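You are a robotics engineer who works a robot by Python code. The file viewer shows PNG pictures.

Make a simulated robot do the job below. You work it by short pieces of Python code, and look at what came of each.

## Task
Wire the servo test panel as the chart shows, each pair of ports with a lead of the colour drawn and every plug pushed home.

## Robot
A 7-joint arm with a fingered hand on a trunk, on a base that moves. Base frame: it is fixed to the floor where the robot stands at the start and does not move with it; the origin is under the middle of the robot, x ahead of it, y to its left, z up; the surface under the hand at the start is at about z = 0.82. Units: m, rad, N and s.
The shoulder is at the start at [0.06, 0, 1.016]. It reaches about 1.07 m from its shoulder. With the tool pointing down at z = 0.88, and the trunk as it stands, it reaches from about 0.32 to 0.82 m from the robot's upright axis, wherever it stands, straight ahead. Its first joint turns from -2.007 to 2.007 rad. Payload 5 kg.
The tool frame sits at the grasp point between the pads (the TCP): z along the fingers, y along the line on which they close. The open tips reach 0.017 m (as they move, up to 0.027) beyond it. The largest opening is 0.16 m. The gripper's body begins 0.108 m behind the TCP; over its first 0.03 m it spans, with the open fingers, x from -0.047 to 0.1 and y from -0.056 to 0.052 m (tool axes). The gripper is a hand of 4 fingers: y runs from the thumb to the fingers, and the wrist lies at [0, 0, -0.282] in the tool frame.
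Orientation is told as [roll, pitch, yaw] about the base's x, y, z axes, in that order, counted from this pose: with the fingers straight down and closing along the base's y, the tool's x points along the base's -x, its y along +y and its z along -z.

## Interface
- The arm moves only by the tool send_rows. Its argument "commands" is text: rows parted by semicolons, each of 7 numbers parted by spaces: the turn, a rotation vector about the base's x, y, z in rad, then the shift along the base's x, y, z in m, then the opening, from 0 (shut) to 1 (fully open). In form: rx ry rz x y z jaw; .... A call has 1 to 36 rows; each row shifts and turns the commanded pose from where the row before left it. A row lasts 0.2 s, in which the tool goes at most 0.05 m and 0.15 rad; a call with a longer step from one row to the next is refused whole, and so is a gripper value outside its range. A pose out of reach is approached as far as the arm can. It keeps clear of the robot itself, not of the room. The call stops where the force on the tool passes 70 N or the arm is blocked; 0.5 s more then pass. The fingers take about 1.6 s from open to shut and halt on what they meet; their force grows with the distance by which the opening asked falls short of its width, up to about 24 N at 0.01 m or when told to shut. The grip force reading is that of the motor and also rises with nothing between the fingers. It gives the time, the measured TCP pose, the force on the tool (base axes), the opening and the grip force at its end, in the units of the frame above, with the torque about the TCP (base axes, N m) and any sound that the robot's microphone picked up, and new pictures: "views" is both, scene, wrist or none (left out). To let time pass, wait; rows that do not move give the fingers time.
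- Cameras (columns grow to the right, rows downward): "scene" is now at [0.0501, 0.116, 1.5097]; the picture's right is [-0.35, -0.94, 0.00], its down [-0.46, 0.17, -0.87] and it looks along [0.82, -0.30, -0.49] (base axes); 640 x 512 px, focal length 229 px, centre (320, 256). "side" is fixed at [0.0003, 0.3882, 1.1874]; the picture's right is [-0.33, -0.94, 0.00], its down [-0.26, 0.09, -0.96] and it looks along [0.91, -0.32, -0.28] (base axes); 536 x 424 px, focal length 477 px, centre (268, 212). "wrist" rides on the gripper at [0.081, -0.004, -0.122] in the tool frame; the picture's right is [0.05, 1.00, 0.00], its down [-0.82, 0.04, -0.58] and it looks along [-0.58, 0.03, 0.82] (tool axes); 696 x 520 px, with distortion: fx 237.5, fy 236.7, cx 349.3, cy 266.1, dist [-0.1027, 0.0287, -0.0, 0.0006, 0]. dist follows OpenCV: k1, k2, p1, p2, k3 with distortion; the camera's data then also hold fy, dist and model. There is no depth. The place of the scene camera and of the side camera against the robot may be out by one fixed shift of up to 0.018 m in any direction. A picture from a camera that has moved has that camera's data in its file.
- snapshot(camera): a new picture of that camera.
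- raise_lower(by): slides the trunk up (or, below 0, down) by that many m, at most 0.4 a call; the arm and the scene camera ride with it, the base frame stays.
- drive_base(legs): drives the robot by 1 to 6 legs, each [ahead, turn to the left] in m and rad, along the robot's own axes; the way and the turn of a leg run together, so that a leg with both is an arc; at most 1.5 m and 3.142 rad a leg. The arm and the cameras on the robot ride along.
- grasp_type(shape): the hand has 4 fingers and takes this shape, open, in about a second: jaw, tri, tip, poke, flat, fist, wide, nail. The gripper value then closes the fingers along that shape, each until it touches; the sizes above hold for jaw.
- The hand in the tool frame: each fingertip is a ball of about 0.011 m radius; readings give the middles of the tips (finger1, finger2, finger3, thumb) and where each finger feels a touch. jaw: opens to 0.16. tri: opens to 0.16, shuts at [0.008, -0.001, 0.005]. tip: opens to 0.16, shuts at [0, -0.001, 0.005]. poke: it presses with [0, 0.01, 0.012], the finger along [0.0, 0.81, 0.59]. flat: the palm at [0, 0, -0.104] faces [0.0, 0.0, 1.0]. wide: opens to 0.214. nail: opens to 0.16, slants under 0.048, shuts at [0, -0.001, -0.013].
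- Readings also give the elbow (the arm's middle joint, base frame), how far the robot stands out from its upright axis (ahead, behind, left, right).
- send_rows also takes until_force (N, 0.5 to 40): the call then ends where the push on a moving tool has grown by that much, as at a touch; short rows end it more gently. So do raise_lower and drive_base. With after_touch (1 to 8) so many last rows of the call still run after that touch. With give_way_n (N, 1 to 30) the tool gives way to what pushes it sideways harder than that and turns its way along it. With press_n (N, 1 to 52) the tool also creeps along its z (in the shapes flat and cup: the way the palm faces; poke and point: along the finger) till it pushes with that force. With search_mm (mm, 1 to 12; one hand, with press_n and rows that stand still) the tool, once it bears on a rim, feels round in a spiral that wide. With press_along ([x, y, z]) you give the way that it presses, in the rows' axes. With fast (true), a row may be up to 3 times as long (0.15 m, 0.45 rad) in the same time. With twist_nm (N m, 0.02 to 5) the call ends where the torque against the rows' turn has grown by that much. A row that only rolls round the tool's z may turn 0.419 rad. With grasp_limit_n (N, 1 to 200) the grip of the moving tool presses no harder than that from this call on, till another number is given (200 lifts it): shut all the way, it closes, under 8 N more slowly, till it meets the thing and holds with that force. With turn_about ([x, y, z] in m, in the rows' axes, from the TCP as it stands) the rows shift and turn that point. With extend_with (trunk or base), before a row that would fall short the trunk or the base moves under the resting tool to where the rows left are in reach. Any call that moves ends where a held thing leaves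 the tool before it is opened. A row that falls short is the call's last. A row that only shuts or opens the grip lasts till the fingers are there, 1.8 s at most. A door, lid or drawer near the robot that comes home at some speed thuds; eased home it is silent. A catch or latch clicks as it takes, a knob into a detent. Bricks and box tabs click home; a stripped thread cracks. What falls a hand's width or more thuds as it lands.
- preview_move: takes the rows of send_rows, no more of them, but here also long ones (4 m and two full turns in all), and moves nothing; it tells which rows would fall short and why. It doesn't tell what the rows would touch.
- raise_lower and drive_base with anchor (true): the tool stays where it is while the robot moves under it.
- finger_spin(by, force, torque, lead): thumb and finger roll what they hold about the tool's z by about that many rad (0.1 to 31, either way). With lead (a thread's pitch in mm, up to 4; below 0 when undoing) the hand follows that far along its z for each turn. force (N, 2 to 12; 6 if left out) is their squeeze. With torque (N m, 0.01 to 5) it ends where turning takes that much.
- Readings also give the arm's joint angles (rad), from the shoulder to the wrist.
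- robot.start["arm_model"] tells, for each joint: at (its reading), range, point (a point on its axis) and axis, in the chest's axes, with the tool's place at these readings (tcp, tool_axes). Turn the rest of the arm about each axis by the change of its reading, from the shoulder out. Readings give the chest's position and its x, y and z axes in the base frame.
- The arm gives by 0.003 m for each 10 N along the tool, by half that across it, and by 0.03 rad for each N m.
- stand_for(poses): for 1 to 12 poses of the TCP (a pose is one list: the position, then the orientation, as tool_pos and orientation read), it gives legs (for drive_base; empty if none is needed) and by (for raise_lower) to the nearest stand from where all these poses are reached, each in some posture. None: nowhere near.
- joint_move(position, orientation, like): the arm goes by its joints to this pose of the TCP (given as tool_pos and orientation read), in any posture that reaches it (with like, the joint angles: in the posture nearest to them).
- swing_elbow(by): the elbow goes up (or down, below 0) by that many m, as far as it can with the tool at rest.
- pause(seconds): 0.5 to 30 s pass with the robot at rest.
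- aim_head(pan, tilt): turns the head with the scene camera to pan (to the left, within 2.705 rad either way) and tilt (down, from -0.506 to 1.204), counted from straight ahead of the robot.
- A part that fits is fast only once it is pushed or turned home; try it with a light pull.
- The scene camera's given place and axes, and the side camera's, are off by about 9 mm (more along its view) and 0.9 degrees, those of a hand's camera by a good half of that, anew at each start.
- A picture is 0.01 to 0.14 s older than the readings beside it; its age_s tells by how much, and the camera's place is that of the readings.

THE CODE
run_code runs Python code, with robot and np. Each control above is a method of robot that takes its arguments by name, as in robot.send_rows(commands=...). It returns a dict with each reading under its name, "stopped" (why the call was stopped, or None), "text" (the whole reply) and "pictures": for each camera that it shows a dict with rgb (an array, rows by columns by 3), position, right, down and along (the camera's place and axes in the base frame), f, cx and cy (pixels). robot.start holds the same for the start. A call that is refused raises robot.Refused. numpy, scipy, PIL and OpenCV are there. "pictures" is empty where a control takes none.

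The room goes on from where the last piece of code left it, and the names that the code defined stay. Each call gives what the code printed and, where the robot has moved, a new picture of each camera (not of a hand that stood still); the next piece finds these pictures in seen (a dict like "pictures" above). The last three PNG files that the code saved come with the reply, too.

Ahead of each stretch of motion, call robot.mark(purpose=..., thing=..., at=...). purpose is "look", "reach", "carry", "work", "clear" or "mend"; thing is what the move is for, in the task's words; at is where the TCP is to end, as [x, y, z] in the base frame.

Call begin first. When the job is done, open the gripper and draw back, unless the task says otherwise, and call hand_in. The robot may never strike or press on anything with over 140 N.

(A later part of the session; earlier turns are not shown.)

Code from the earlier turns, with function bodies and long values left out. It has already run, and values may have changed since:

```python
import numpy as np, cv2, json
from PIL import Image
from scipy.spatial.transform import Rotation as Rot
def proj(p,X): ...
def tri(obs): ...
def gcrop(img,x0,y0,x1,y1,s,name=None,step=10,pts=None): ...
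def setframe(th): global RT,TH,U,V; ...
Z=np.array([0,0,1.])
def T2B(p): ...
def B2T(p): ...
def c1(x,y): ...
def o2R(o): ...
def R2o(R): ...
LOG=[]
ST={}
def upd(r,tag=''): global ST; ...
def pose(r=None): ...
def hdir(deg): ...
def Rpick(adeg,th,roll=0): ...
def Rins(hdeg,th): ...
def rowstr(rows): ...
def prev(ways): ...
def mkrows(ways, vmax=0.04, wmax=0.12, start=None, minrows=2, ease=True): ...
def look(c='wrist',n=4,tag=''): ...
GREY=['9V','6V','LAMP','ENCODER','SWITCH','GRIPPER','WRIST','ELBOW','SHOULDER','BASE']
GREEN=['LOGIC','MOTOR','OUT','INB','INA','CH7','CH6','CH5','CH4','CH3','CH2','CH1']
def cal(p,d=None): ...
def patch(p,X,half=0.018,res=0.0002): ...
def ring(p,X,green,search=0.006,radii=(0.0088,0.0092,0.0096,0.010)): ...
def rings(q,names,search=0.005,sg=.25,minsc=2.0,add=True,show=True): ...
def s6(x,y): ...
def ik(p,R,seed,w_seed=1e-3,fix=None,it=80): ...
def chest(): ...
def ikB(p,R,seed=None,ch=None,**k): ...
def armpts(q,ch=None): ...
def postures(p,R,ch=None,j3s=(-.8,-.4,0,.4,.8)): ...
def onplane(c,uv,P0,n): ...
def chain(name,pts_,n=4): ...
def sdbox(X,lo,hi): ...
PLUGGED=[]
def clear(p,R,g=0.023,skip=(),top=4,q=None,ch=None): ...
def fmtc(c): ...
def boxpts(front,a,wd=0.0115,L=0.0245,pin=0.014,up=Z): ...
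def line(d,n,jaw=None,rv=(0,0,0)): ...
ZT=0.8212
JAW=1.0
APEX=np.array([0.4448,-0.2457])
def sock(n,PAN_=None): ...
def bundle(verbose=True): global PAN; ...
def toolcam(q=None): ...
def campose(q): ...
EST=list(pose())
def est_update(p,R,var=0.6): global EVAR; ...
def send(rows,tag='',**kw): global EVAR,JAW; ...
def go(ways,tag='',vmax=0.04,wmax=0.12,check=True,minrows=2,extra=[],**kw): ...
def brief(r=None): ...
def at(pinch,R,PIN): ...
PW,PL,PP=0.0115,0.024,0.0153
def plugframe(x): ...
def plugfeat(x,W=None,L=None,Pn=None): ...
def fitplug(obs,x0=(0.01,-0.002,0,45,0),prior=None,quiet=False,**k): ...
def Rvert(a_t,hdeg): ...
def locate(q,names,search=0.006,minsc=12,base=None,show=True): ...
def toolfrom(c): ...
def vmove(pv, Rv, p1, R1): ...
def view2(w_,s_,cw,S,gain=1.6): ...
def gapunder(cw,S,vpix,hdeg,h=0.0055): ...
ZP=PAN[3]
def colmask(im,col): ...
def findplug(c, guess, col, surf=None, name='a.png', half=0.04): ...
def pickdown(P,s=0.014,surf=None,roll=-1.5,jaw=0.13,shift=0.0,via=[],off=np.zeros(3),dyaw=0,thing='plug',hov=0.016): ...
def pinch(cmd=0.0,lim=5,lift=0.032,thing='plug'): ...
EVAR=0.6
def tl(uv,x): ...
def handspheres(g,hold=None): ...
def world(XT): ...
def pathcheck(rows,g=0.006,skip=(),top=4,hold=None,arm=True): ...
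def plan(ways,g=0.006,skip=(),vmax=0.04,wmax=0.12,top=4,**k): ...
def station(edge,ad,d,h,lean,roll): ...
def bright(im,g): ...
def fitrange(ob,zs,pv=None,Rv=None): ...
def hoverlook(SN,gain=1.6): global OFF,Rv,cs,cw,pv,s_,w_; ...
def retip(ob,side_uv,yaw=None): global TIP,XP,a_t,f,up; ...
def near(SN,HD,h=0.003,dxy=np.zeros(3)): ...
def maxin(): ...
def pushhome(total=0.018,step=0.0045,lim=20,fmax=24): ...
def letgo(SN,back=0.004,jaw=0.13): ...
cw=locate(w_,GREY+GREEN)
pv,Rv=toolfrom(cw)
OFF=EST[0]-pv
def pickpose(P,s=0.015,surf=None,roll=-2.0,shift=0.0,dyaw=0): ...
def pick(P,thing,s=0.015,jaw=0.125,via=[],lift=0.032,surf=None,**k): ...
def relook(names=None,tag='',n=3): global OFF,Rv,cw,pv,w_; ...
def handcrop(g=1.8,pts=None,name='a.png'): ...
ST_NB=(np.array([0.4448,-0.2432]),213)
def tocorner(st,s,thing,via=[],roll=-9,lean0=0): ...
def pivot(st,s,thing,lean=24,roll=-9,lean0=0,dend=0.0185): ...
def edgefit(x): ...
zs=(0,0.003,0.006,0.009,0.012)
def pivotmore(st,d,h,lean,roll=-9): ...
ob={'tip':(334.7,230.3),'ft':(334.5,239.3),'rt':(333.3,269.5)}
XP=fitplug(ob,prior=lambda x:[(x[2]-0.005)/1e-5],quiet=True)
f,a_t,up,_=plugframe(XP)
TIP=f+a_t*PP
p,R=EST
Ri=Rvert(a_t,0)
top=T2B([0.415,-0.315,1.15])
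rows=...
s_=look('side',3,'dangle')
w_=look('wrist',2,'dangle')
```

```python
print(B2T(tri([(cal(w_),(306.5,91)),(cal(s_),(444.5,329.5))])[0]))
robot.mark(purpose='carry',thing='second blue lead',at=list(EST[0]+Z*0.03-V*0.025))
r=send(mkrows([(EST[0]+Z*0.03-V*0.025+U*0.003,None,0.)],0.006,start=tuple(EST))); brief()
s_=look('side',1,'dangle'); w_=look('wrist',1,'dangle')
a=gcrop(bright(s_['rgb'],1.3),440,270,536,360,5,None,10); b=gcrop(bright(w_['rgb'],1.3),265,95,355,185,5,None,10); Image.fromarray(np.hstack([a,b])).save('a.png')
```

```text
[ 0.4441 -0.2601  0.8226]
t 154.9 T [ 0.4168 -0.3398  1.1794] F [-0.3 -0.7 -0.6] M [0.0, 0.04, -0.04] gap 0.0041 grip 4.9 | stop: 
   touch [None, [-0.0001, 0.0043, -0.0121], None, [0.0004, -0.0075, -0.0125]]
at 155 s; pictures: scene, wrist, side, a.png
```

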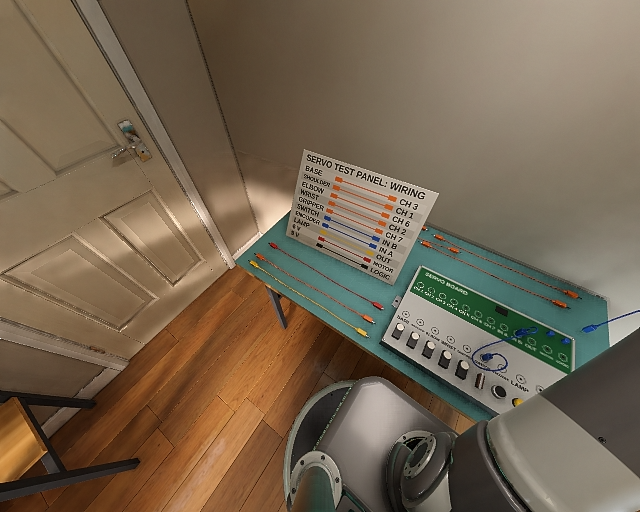

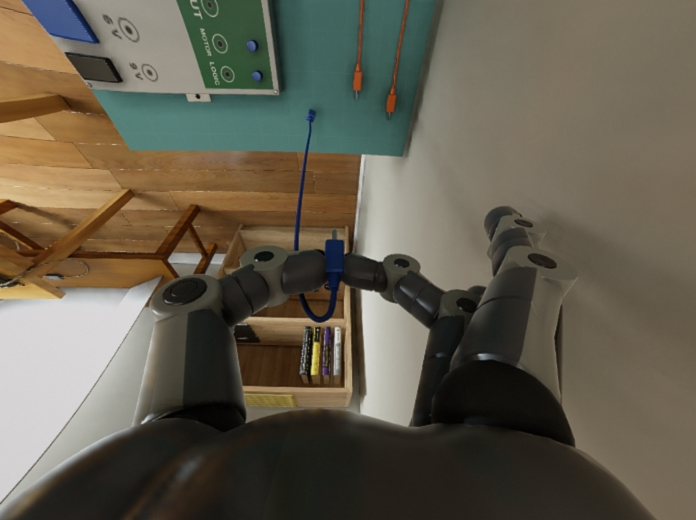

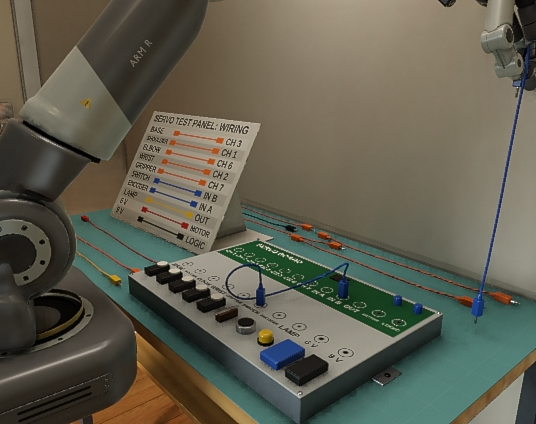

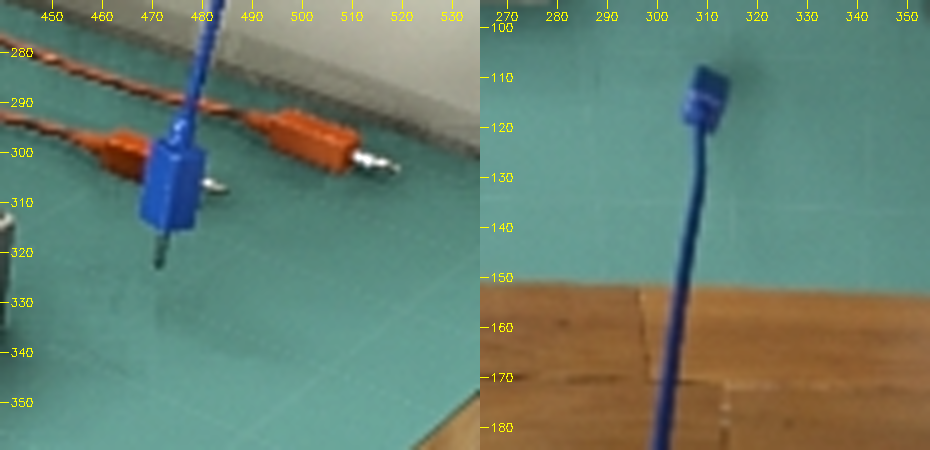

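```python
Bc=B2T(tri([(cal(w_),(309.5,113)),(cal(s_),(474,307))])[0]); print('body',Bc,'tip z',Bc[2]-0.027, 'rel TCP',Bc-B2T(EST[0]))
p,R=EST; land=np.array([0.372,-0.318,ZT]); d=T2B(land-(Bc-[0,0,0.027]))
SN='INA'; HD=0; S=sock(SN); Ri=Rvert(a_t,HD); ph=S+Z*0.018-Ri@TIP+OFF; g=hdir(32)
rows=mkrows([(p+d*[1,1,0],None,0.),(p+d,None,0.)],0.006,start=tuple(EST))
robot.mark(purpose='carry',thing='second blue lead',at=list(ph))
r=send(rows); p,R=EST
rows=plan([(p+g*0.045-Z*0.015,None,0.),(p+g*0.13-Z*0.10,None,0.),(ph+Z*0.07-g*0.01,Ri,0.),(ph,Ri,0.)],vmax=0.028)
if rows: r=send(rows); brief(); hoverlook(SN,1.8)
```

```text
body [ 0.4179 -0.2898  0.8601] tip z 0.8330930015661415 rel TCP [ 0.0002  0.0497 -0.3195]
clearance: spare/wall 1.6@0; nail/plug INB 15.3@17; fingertip/plug INB 19.8@17; thumbtip/plug INB 20.0@17 | rows 18 q [-0.13  0.13 -0.15  2.16 -0.56  0.97 -0.13]
t 163.4 T [ 0.6004 -0.1786  0.8869] F [ 0.3 -0.1  0.3] M [0.03, 0.0, 0.02] gap 0.0041 grip 4.9 | stop: 
   touch [None, [0.0001, 0.0049, -0.0125], None, [-0.0001, -0.0065, -0.0124]]
located wrist ['LAMP', 'ENCODER', 'SWITCH', 'GRIPPER', 'INA', 'CH7', 'CH6', 'CH5'] shift [ 0.8 -2.3  0.4] rot [-0.1  1.1  1. ] rms 0.06
tip rel socket [ 4.1 -5.2 11. ] tilt [0.4 0.8]
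at 164 s; pictures: scene, wrist, side, a.png
```

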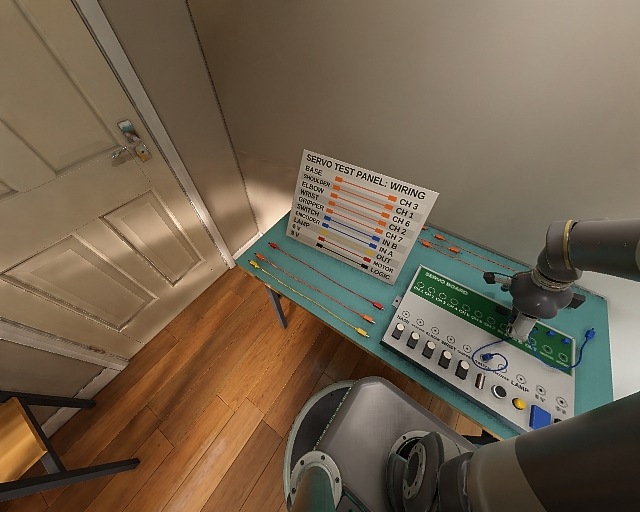

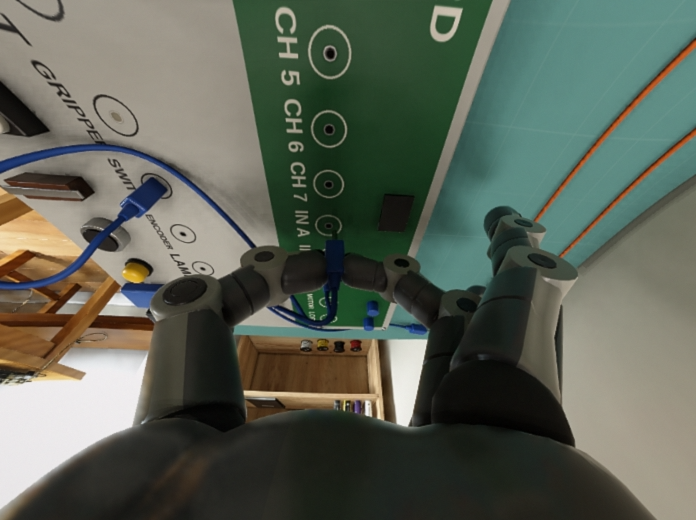

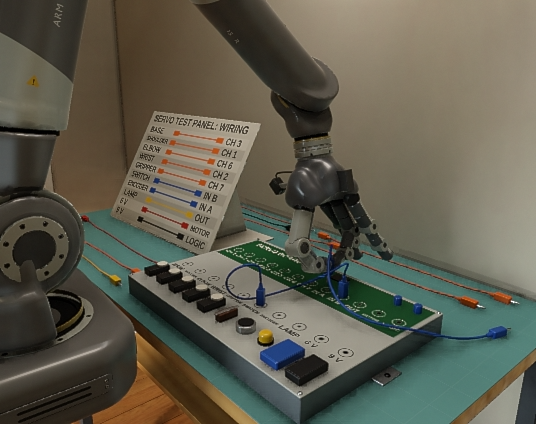

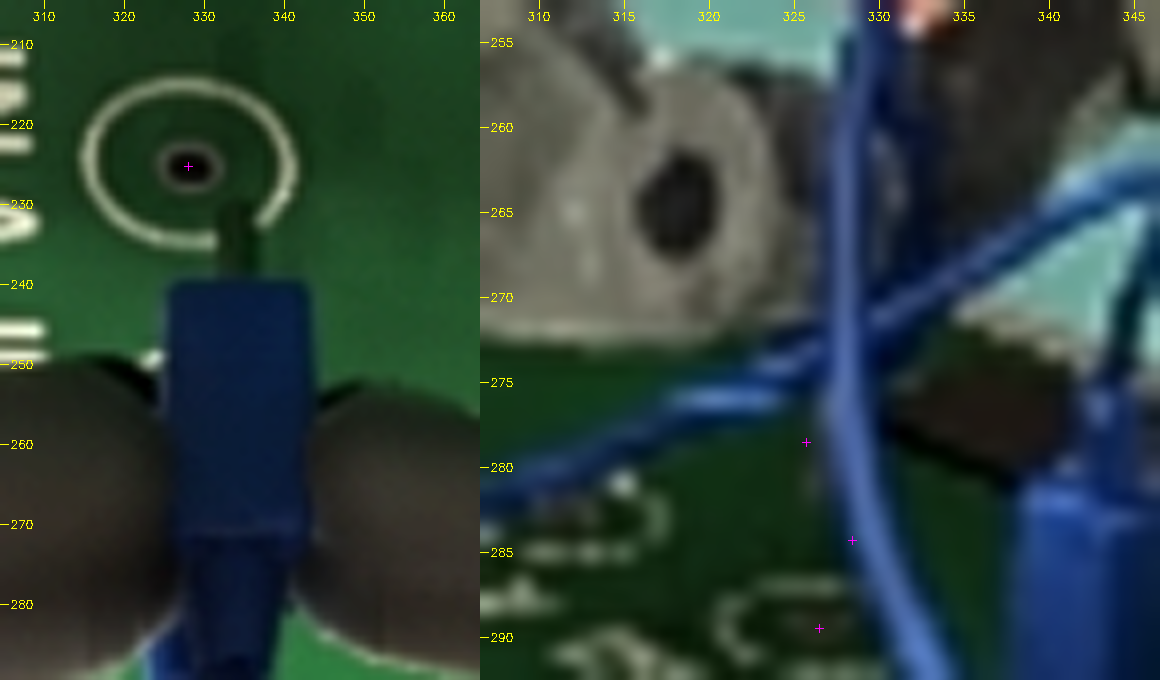

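```python
print([(r_['time_s'],r_['contact_force'],r_.get('touch'),B2T(r_['tool_pos'])) for _,r_ in LOG[-2:-1]])
def send(rows,tag='',**kw):
    global JAW,EVAR
    kw.setdefault('views','none')
    for i in range(0,len(rows),36):
        part=rows[i:i+36]
        r=upd(robot.send_rows(commands=rowstr(part),**kw),tag); JAW=part[-1][6]
        for w_ in part:
            EST[1]=Rot.from_rotvec(w_[:3]).as_matrix()@EST[1]; EST[0]=EST[0]+np.array(w_[3:6])
        p,R=pose(r); e=np.linalg.norm(p-EST[0])
        if r['stopped'] or 'press_n' in kw or 'give_way_n' in kw: EST[:]=[p,R]; EVAR=0.6
        elif e>0.005: print('** tool is %.1f mm from its aim'%(e*1e3)); EVAR+=0.5
        elif np.linalg.norm(r['contact_force'])<3:
            EVAR+=0.02+min(0.3,2*np.abs(np.array(part)[:,3:6]).sum()); est_update(p,R)
        if r['stopped']: break
    return r
retip({'tip':(334.6,229.5),'ft':(334.5,239.3),'rt':(334.5,271)},(326.9,281.8))
near(SN,HD); hoverlook(SN,1.8)
```

```text
[(159.1, [-3.9, 17.8, 5.4], [[0.0297, 0.1022, 0.0059], [0.0001, 0.0046, -0.0115], [-0.0271, 0.1029, 0.0129], [0.0011, -0.0067, -0.0135]], array([ 0.3693, -0.3626,  1.1759]))]
tip in tool [ 9.7 -2.7 20.6] [array([0.1, 0.1]), array([-0.1,  0. ])]
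front [ 5. -2.  6.] theta 72.9 yaw -3.0 tip [ 9.5 -2.8 20.6] pinch s 19.6 up 0.8 sd [0.2 0.1 0.1 0.7 0.4] res [-0.1 -1.4  0.2  2.4 -0.1 -1.1 -0.  -0.6]
t 165.8 T [ 0.597  -0.1727  0.8814] F [-0.5 -0.  -0.8] M [0.02, 0.0, -0.02] gap 0.0041 grip 4.4 | stop: 
   touch [None, [0.0003, 0.0058, -0.0122], None, [-0.0001, -0.0073, -0.0131]]
located wrist ['LAMP', 'ENCODER', 'SWITCH', 'GRIPPER', 'MOTOR', 'INA', 'CH7', 'CH6', 'CH5'] shift [ 0.8 -0.7  0.3] rot [-0.1 -0.4  0.4] rms 0.07
tip rel socket [-0.7  1.2  3.3] tilt [0.1 0.2]
at 166 s; pictures: scene, wrist, side, a.png
```

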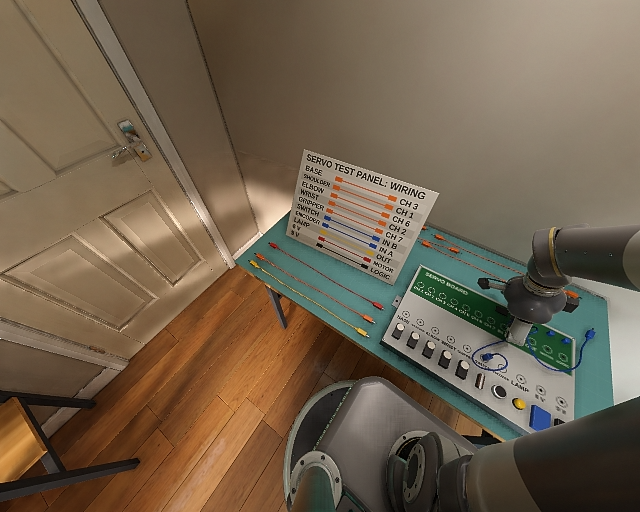

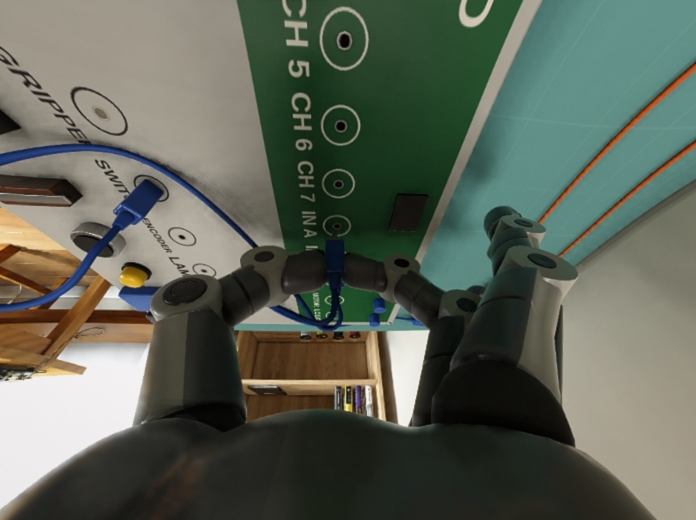

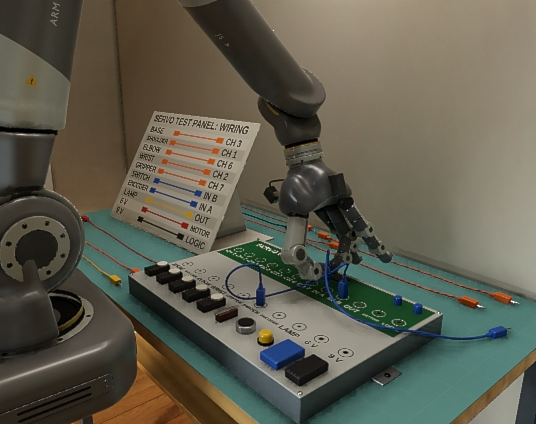

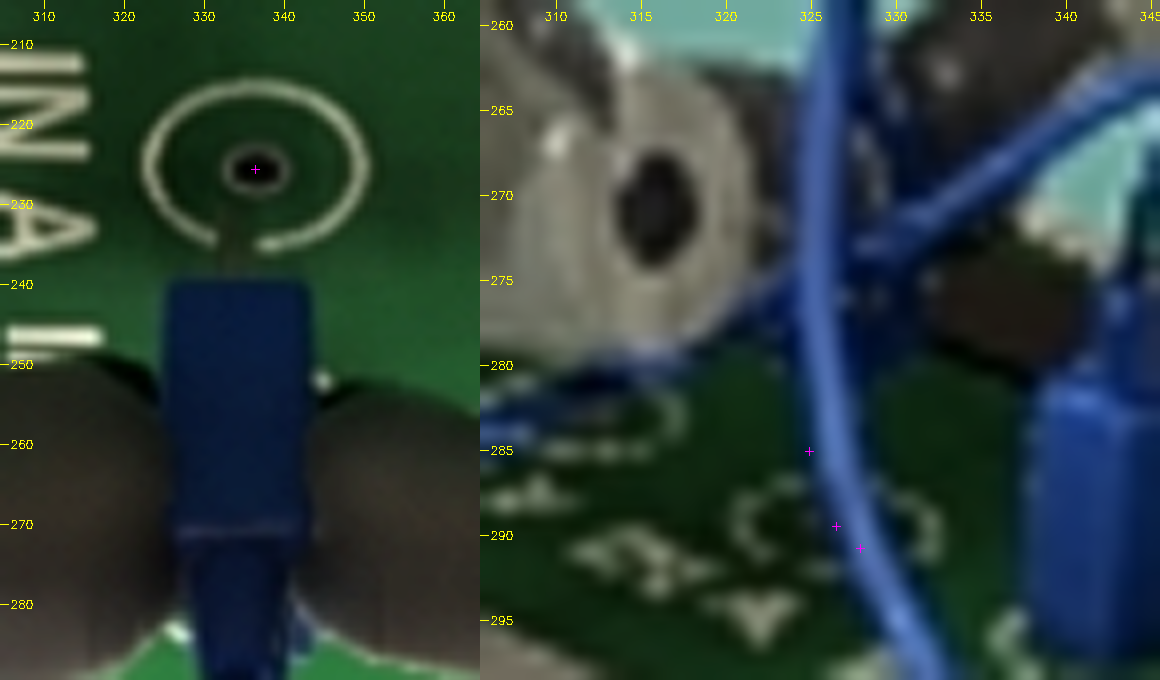

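```python
MISHAPS=['first fingertip pinch let a blue plug slip back onto the mat','spare nail brushed wall 2-5 N at B2 pick','spare fingers pressed wall 18 N at t=159']
def feed(SN,dep=0.0085,thing='plug'):
    S=sock(SN); T=pv+Rv@TIP; d=S-T; hgt=-d[2]; d[2]=0
    robot.mark(purpose='work',thing=thing+' into '+SN,at=list(EST[0]+d-Z*(hgt+dep)))
    r=send(line(d-Z*0.0005,2,0.0)+line(-Z*(hgt+0.004),4,0.0),until_force=3,grasp_limit_n=8); brief()
    if r['stopped'] or r['contact_force'][2]>3: print('NOT IN'); return False
    r=send(line(-Z*(dep-0.0045),3,0.0),until_force=6); brief(); return True
def aftercheck(SN,g=1.6):
    global w_,s_,cw,pv,Rv
    w_=look('wrist',3,'in'+SN); s_=look('side',4,'in'+SN); cw=locate(w_,GREY+GREEN,show=False); pv,Rv=toolfrom(cw); S=sock(SN)
    print('tip rel socket',(B2T(pv+Rv@TIP-S)*1e3).round(1)); view2(w_,s_,cw,S,g)
if feed(SN,thing='blue plug'):
    print(pushhome(total=0.018,lim=24))
aftercheck(SN,2.5)
```

```text
t 167.4 T [ 0.5984 -0.1736  0.8743] F [-0.1  0.6  2.7] M [0.05, 0.03, -0.01] gap 0.0036 grip 8.0 | stop: 
   touch [None, [0.0015, 0.0053, -0.0077], None, [0.0008, -0.0068, -0.0086]]
t 168.4 T [ 0.5981 -0.174   0.8711] F [-0.1  0.2  3.1] M [0.02, 0.01, -0.03] gap 0.0033 grip 7.9 | stop: 
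   touch [None, [0.0011, 0.0056, -0.0078], None, [0.0016, -0.0068, -0.0079]]
t 169.3 T [ 0.5981 -0.1738  0.8684] F [0.4 1.7 8.7] M [0.08, -0.04, 0.03] gap 0.003 grip 24.1 | stop: 
   touch [None, [0.0024, 0.0047, -0.0045], None, [0.0029, -0.0072, -0.0035]]
t 170.2 T [ 0.5976 -0.1733  0.8644] F [0.  0.3 7.6] M [0.06, 0.01, 0.0] gap 0.0027 grip 23.6 | stop: 
   touch [None, [0.0025, 0.0048, -0.0052], None, [0.0034, -0.0066, -0.0043]]
   heard snap
True
tip rel socket [  0.1  -0.1 -13.7]
at 170 s; pictures: scene, wrist, side, a.png
```

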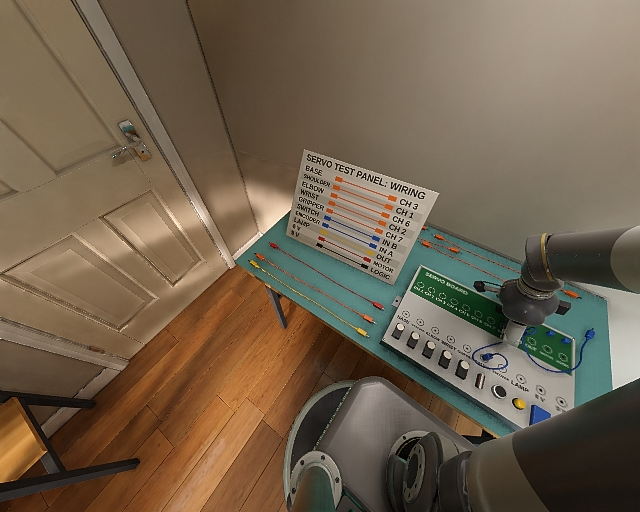

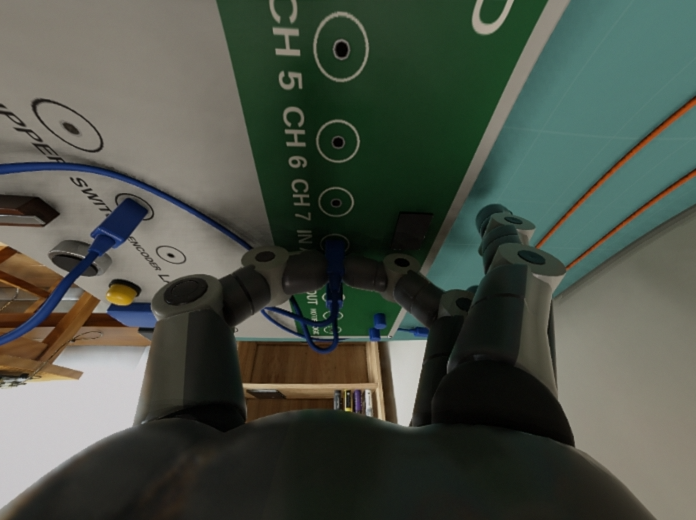

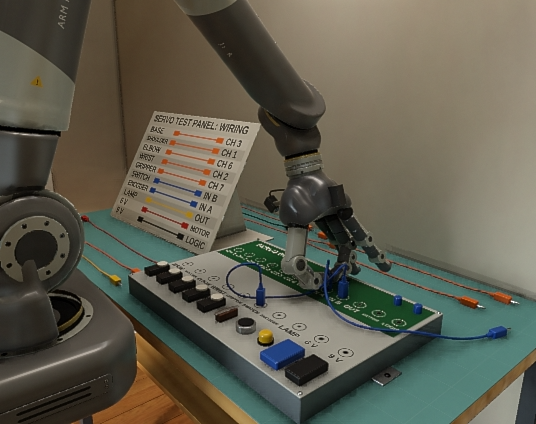

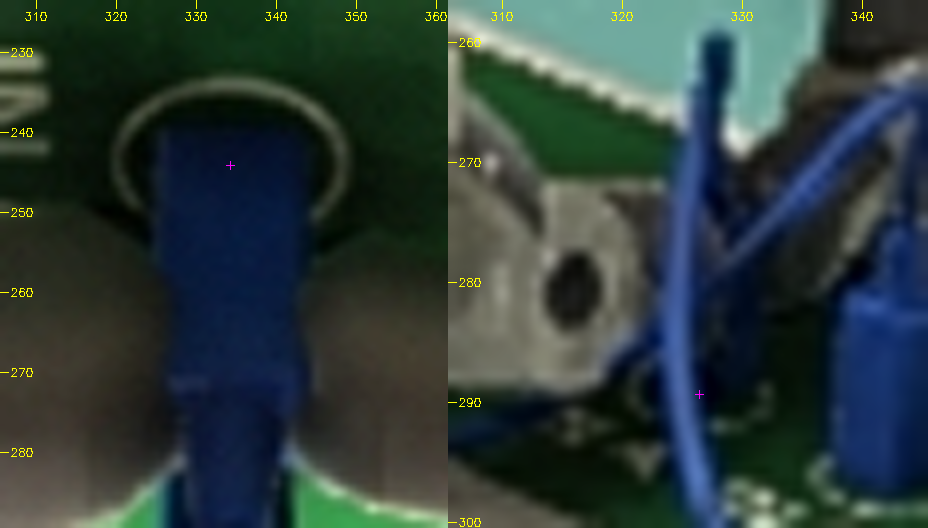

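```python
print('gap',gapunder(cw,S,239.4,HD))
def pushhome(total=0.018,step=0.0045,lim=24,fmax=24):
    done=0; heard=False
    while done<total-1e-6:
        r=send(line(-Z*step,3,0.0),until_force=14,grasp_limit_n=lim); done+=step; print('  F',B2T(r['contact_force']).round(1),'z %.4f'%r['tool_pos'][2],r.get('heard',''),(r['stopped'] or '')[:30])
        heard=heard or 'snap' in r['text']
        if (heard and r['contact_force'][2]>13) or r['stopped'] or r['contact_force'][2]>fmax: break
        if heard: step=0.003; total=min(total,done+0.003) if done+0.003<=total else done+0.003
        if heard and done>0 and r['contact_force'][2]<=13:
            r=send(line(-Z*0.003,2,0.0),until_force=14); print('  F',B2T(r['contact_force']).round(1),'z %.4f'%r['tool_pos'][2]); break
    return heard
r=send(line(-Z*0.003,2,0.0),until_force=12); brief()
w_=look('wrist',2,'home'); cw=locate(w_,GREY+GREEN,show=False); a=gcrop(bright(w_['rgb'],2.5),315,228,355,262,8,None,10,proj(cw,[S+hdir(HD)*0.0055]))
PLUGGED.append('INA'); letgo(SN)
p,R=EST
robot.mark(purpose='reach',thing='other plug of the second blue lead',at=list(T2B([0.385,-0.285,0.822])))
rows=plan([(p+Z*0.075,R,0.13),(T2B([0.50,-0.23,0.965]),Rpick(-55,0),0.13),(T2B([0.39,-0.28,0.895]),Rpick(-115,0,-1.5),0.13)],g=0.021)
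r=send(rows); brief(); relook(n=4)
PB=findplug(cw,np.array([0.385,-0.285,250]),'blue',name='b.png'); Image.fromarray(a).save('a.png')
```

```text
gap 1.154231951341944
** tool is 6.8 mm from its aim
t 170.9 T [ 0.598  -0.1738  0.8646] F [-2.   1.8 14.5] M [0.05, -0.02, 0.04] gap 0.0028 grip 24.4 | stop: 
   touch [None, [0.0021, 0.0049, -0.004], None, [0.0033, -0.0067, -0.0052]]
clearance: fingertip/plug INA 2.0@0; thumbtip/plug INA 4.6@0; nail/plug INA 5.1@0; finger/plug INA 7.4@0 | rows 22 q [ 0.1   0.61 -0.52  1.5  -0.08  1.31  0.92]
t 177.7 T [ 0.3895 -0.2814  0.8953] F [0.3 0.5 0.4] M [-0.01, 0.01, 0.03] gap 0.0215 grip 0.1 | stop: 
OFF [-0.2  0.3 -0.8]
blue plug at [ 0.3881 -0.3048] dir 253.9 fit 0.96
at 178 s; pictures: scene, wrist, side, b.png, a.png
```

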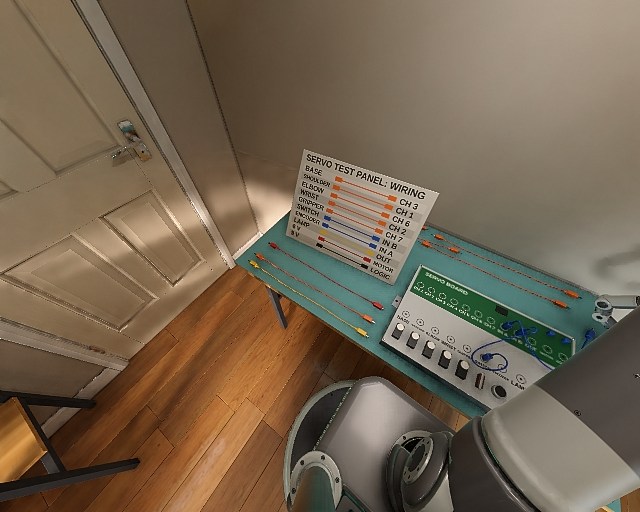

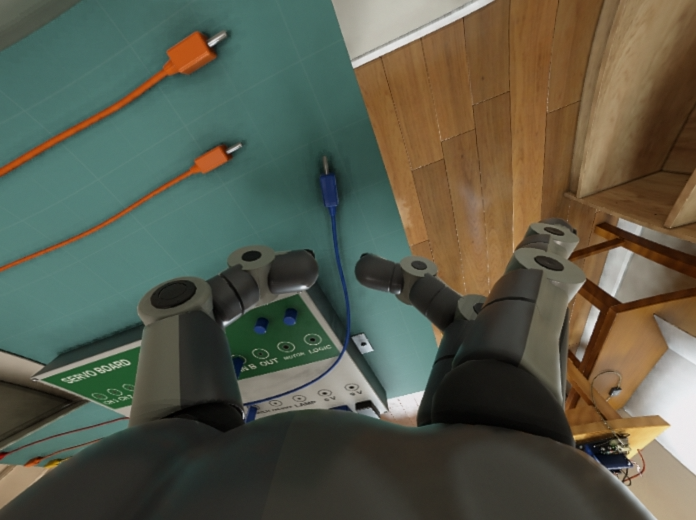

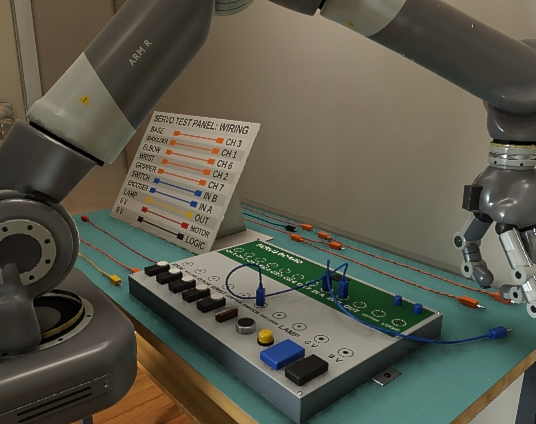

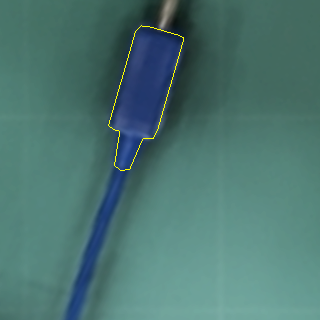

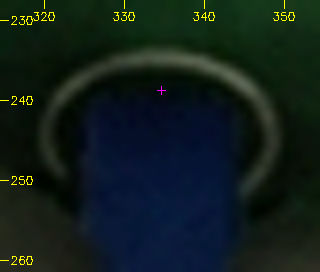

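```python
import inspect
print(PB, B2T(EST[0]), JAW, GREY, GREEN)
sc=look('scene',3,'x'); sd=look('side',3,'x'); ww=look('wrist',3,'x')
Image.fromarray(bright(sc['rgb'],1.2)).resize((1280,1024),Image.LANCZOS).save('a.png')
Image.fromarray(bright(sd['rgb'],1.2)).resize((1072,848),Image.LANCZOS).save('b.png')
Image.fromarray(bright(ww['rgb'],1.4)).resize((1392,1040),Image.LANCZOS).save('c.png')
```

```text
[  0.3881  -0.3048 253.9233] [ 0.3898 -0.2806  0.8957] 0.13 ['9V', '6V', 'LAMP', 'ENCODER', 'SWITCH', 'GRIPPER', 'WRIST', 'ELBOW', 'SHOULDER', 'BASE'] ['LOGIC', 'MOTOR', 'OUT', 'INB', 'INA', 'CH7', 'CH6', 'CH5', 'CH4', 'CH3', 'CH2', 'CH1']
at 178 s; pictures: a.png, b.png, c.png
```

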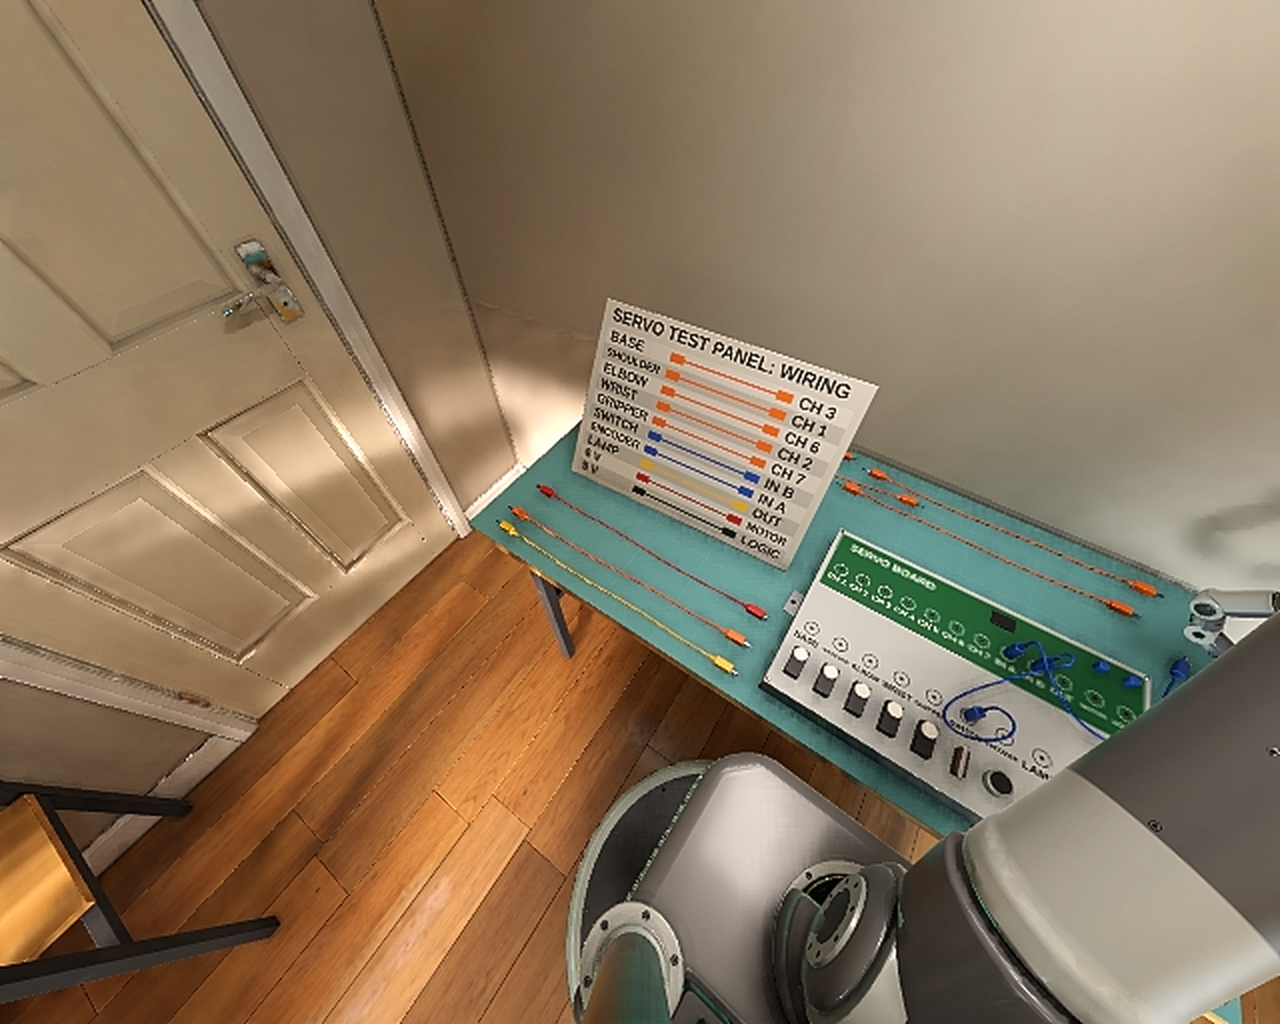

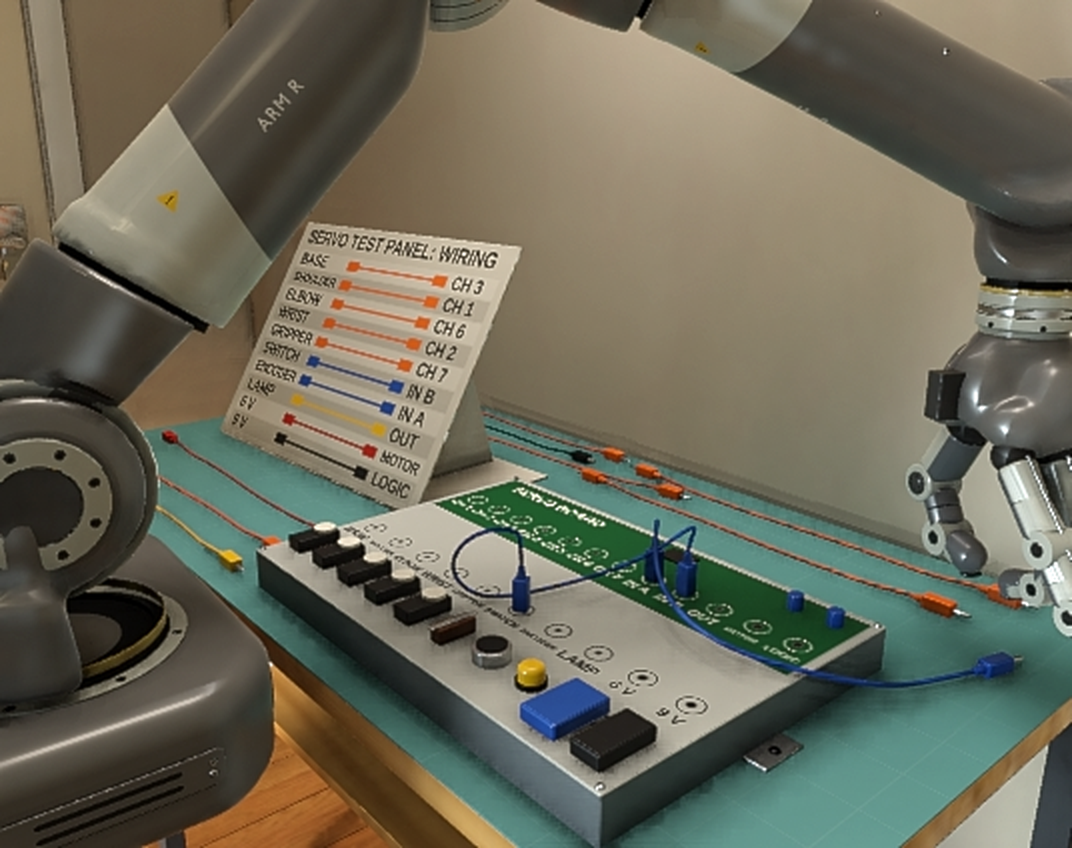

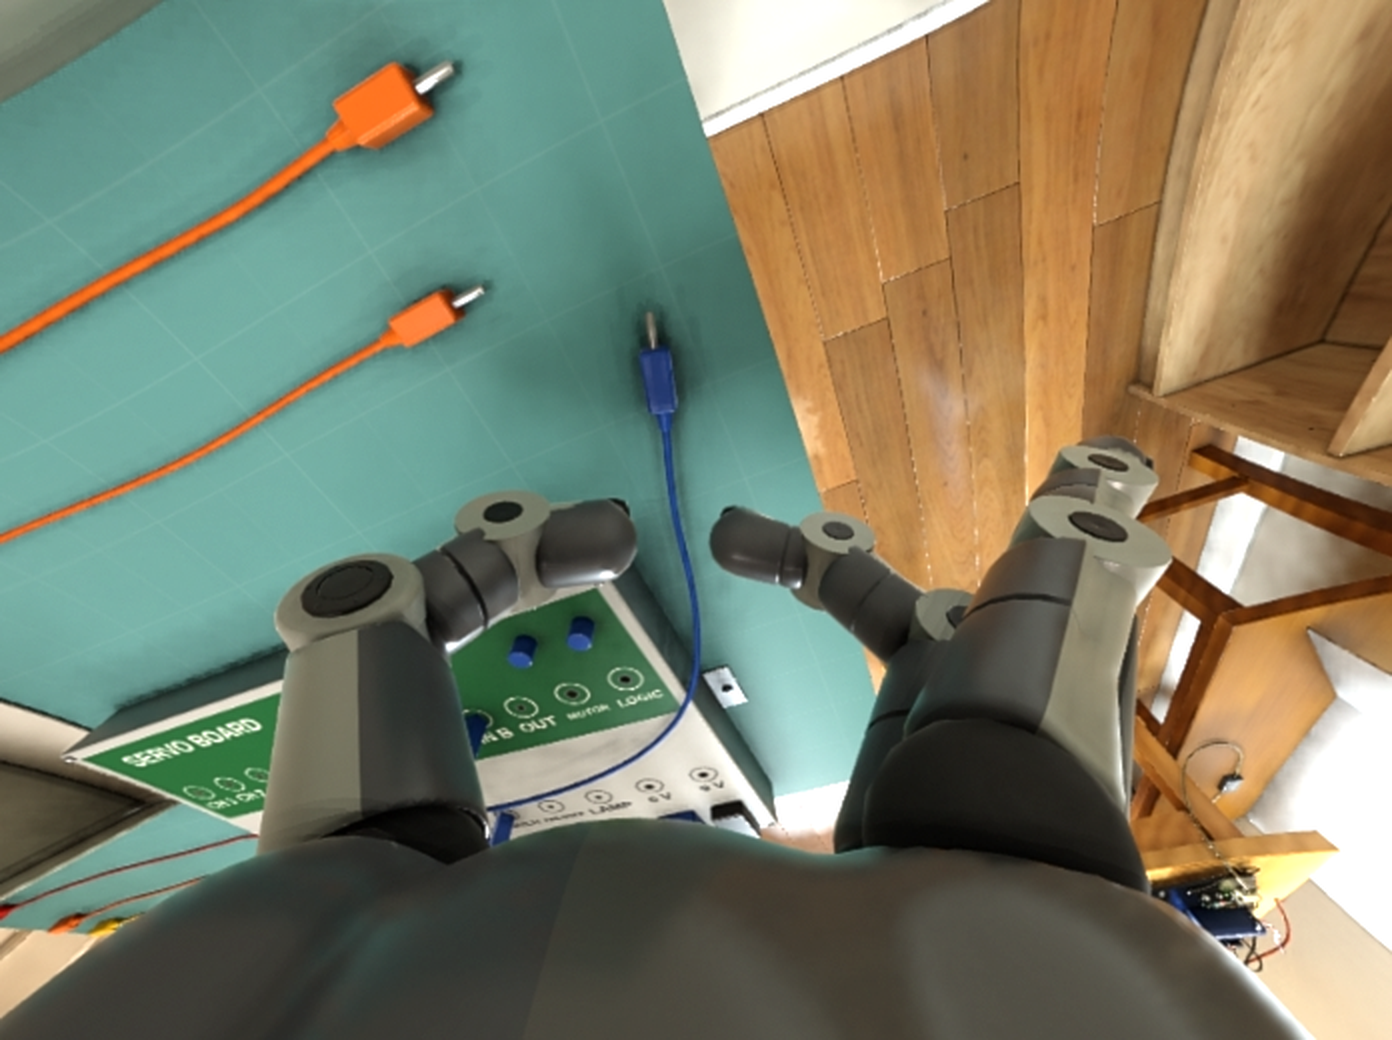

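```python
ok=pick(PB,'blue lead, plug for ENCODER',s=0.015,lift=0.045); print(ok, ST.get('touch'))
relook(tag='pick'); handcrop()
```

```text
at grip: spare/table 42.7; thumb/panel 54.4; thumbtip/panel 58.7
clearance: spare/table 47.4@4; thumb/panel 54.1@3; thumbtip/panel 58.5@3; camera/wall 61.1@2 | rows 5 q [ 0.15  0.72 -0.44  1.48 -0.02  1.18  0.83]
t 180.9 T [ 0.3858 -0.3017  0.8192] F [-0.2 -0.3  1.1] M [-0.01, -0.05, 0.03] gap 0.0201 grip 0.0 | stop: stopped in row 6: the force on the tool changed by as much as was aske
   touch [None, None, None, [-0.0001, -0.0227, -0.0022]]
over surface -2.0
t 183.8 T [ 0.3836 -0.2999  0.8631] F [-0.5  0.3  0. ] M [-0.01, 0.01, 0.01] gap 0.0092 grip 5.2 | stop: 
   touch [None, [0.0003, 0.0049, -0.013], None, [0.0007, -0.0068, -0.0137]]
True [None, [0.0003, 0.0049, -0.013], None, [0.0007, -0.0068, -0.0137]]
OFF [ 0.  -0.2 -0. ]
at 184 s; pictures: scene, wrist, side, a.png
```

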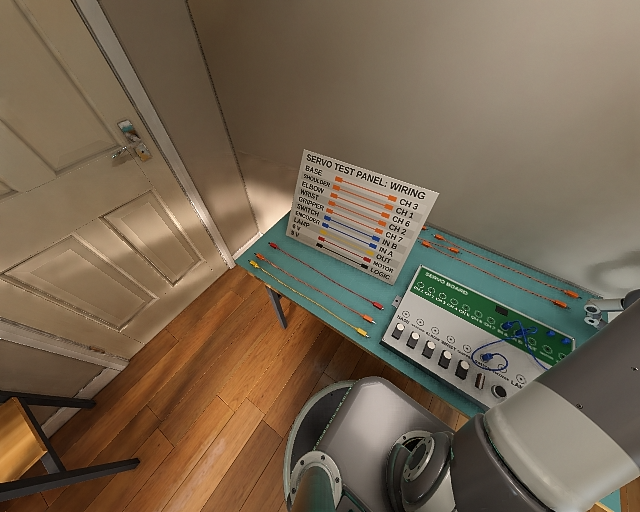

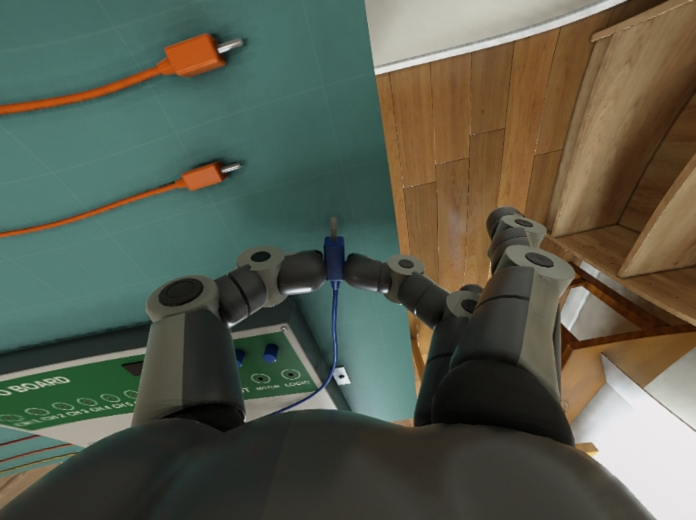

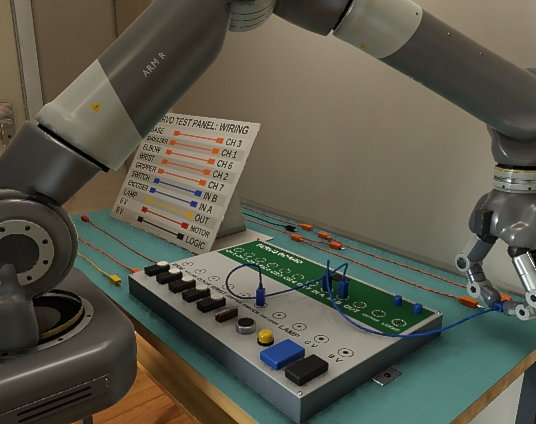

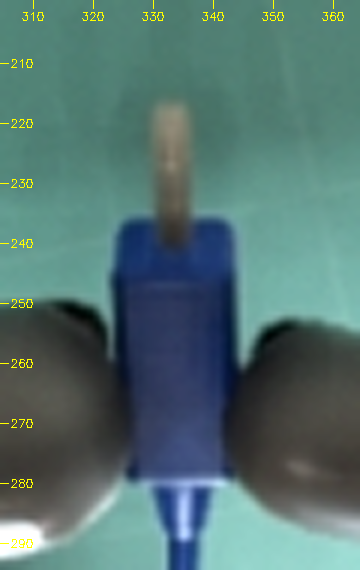

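```python
th='blue lead, plug for ENCODER'
ok=tocorner(ST_NB,0.015,th); print(ok)
if ok:
    ok=pivot(ST_NB,0.015,th,lean=24,dend=0.019); print(ok)
    handcrop()
```

```text
clearance: nail/panel 10.5@9; thumbtip/panel 15.7@9; thumb/panel 19.2@9; fingertip/panel 19.4@9 | rows 10 q [-0.13  0.64 -0.69  1.62 -0.08  1.29  1.54]
t 186.3 T [ 0.4308 -0.2505  0.8637] F [-0.3 -0.1  0.2] M [0.0, -0.05, -0.01] gap 0.0092 grip 4.6 | stop: 
   touch [None, [0.0002, 0.0047, -0.0123], None, [0.0007, -0.0068, -0.0143]]
OFF [-0.7  0.8  0.9]
True
clearance: thumbtip/panel 5.4@9; nail/panel 6.8@1; fingertip/panel 8.8@10 | rows 11 q [-0.46  0.57 -0.88  1.98 -0.04  0.61  1.95]
t 189.1 T [ 0.4267 -0.2531  0.8428] F [-1.  -3.6 -0.1] M [0.03, -0.01, -0.04] gap 0.0055 grip 5.1 | stop: 
   touch [None, [0.0011, 0.0042, -0.0097], None, [0.0, -0.0072, -0.0126]]
OFF [-1.2  1.2  0.3]
visual - wanted [ 0.5 -0.8 -0.5]
True
at 189 s; pictures: scene, wrist, side, a.png
```

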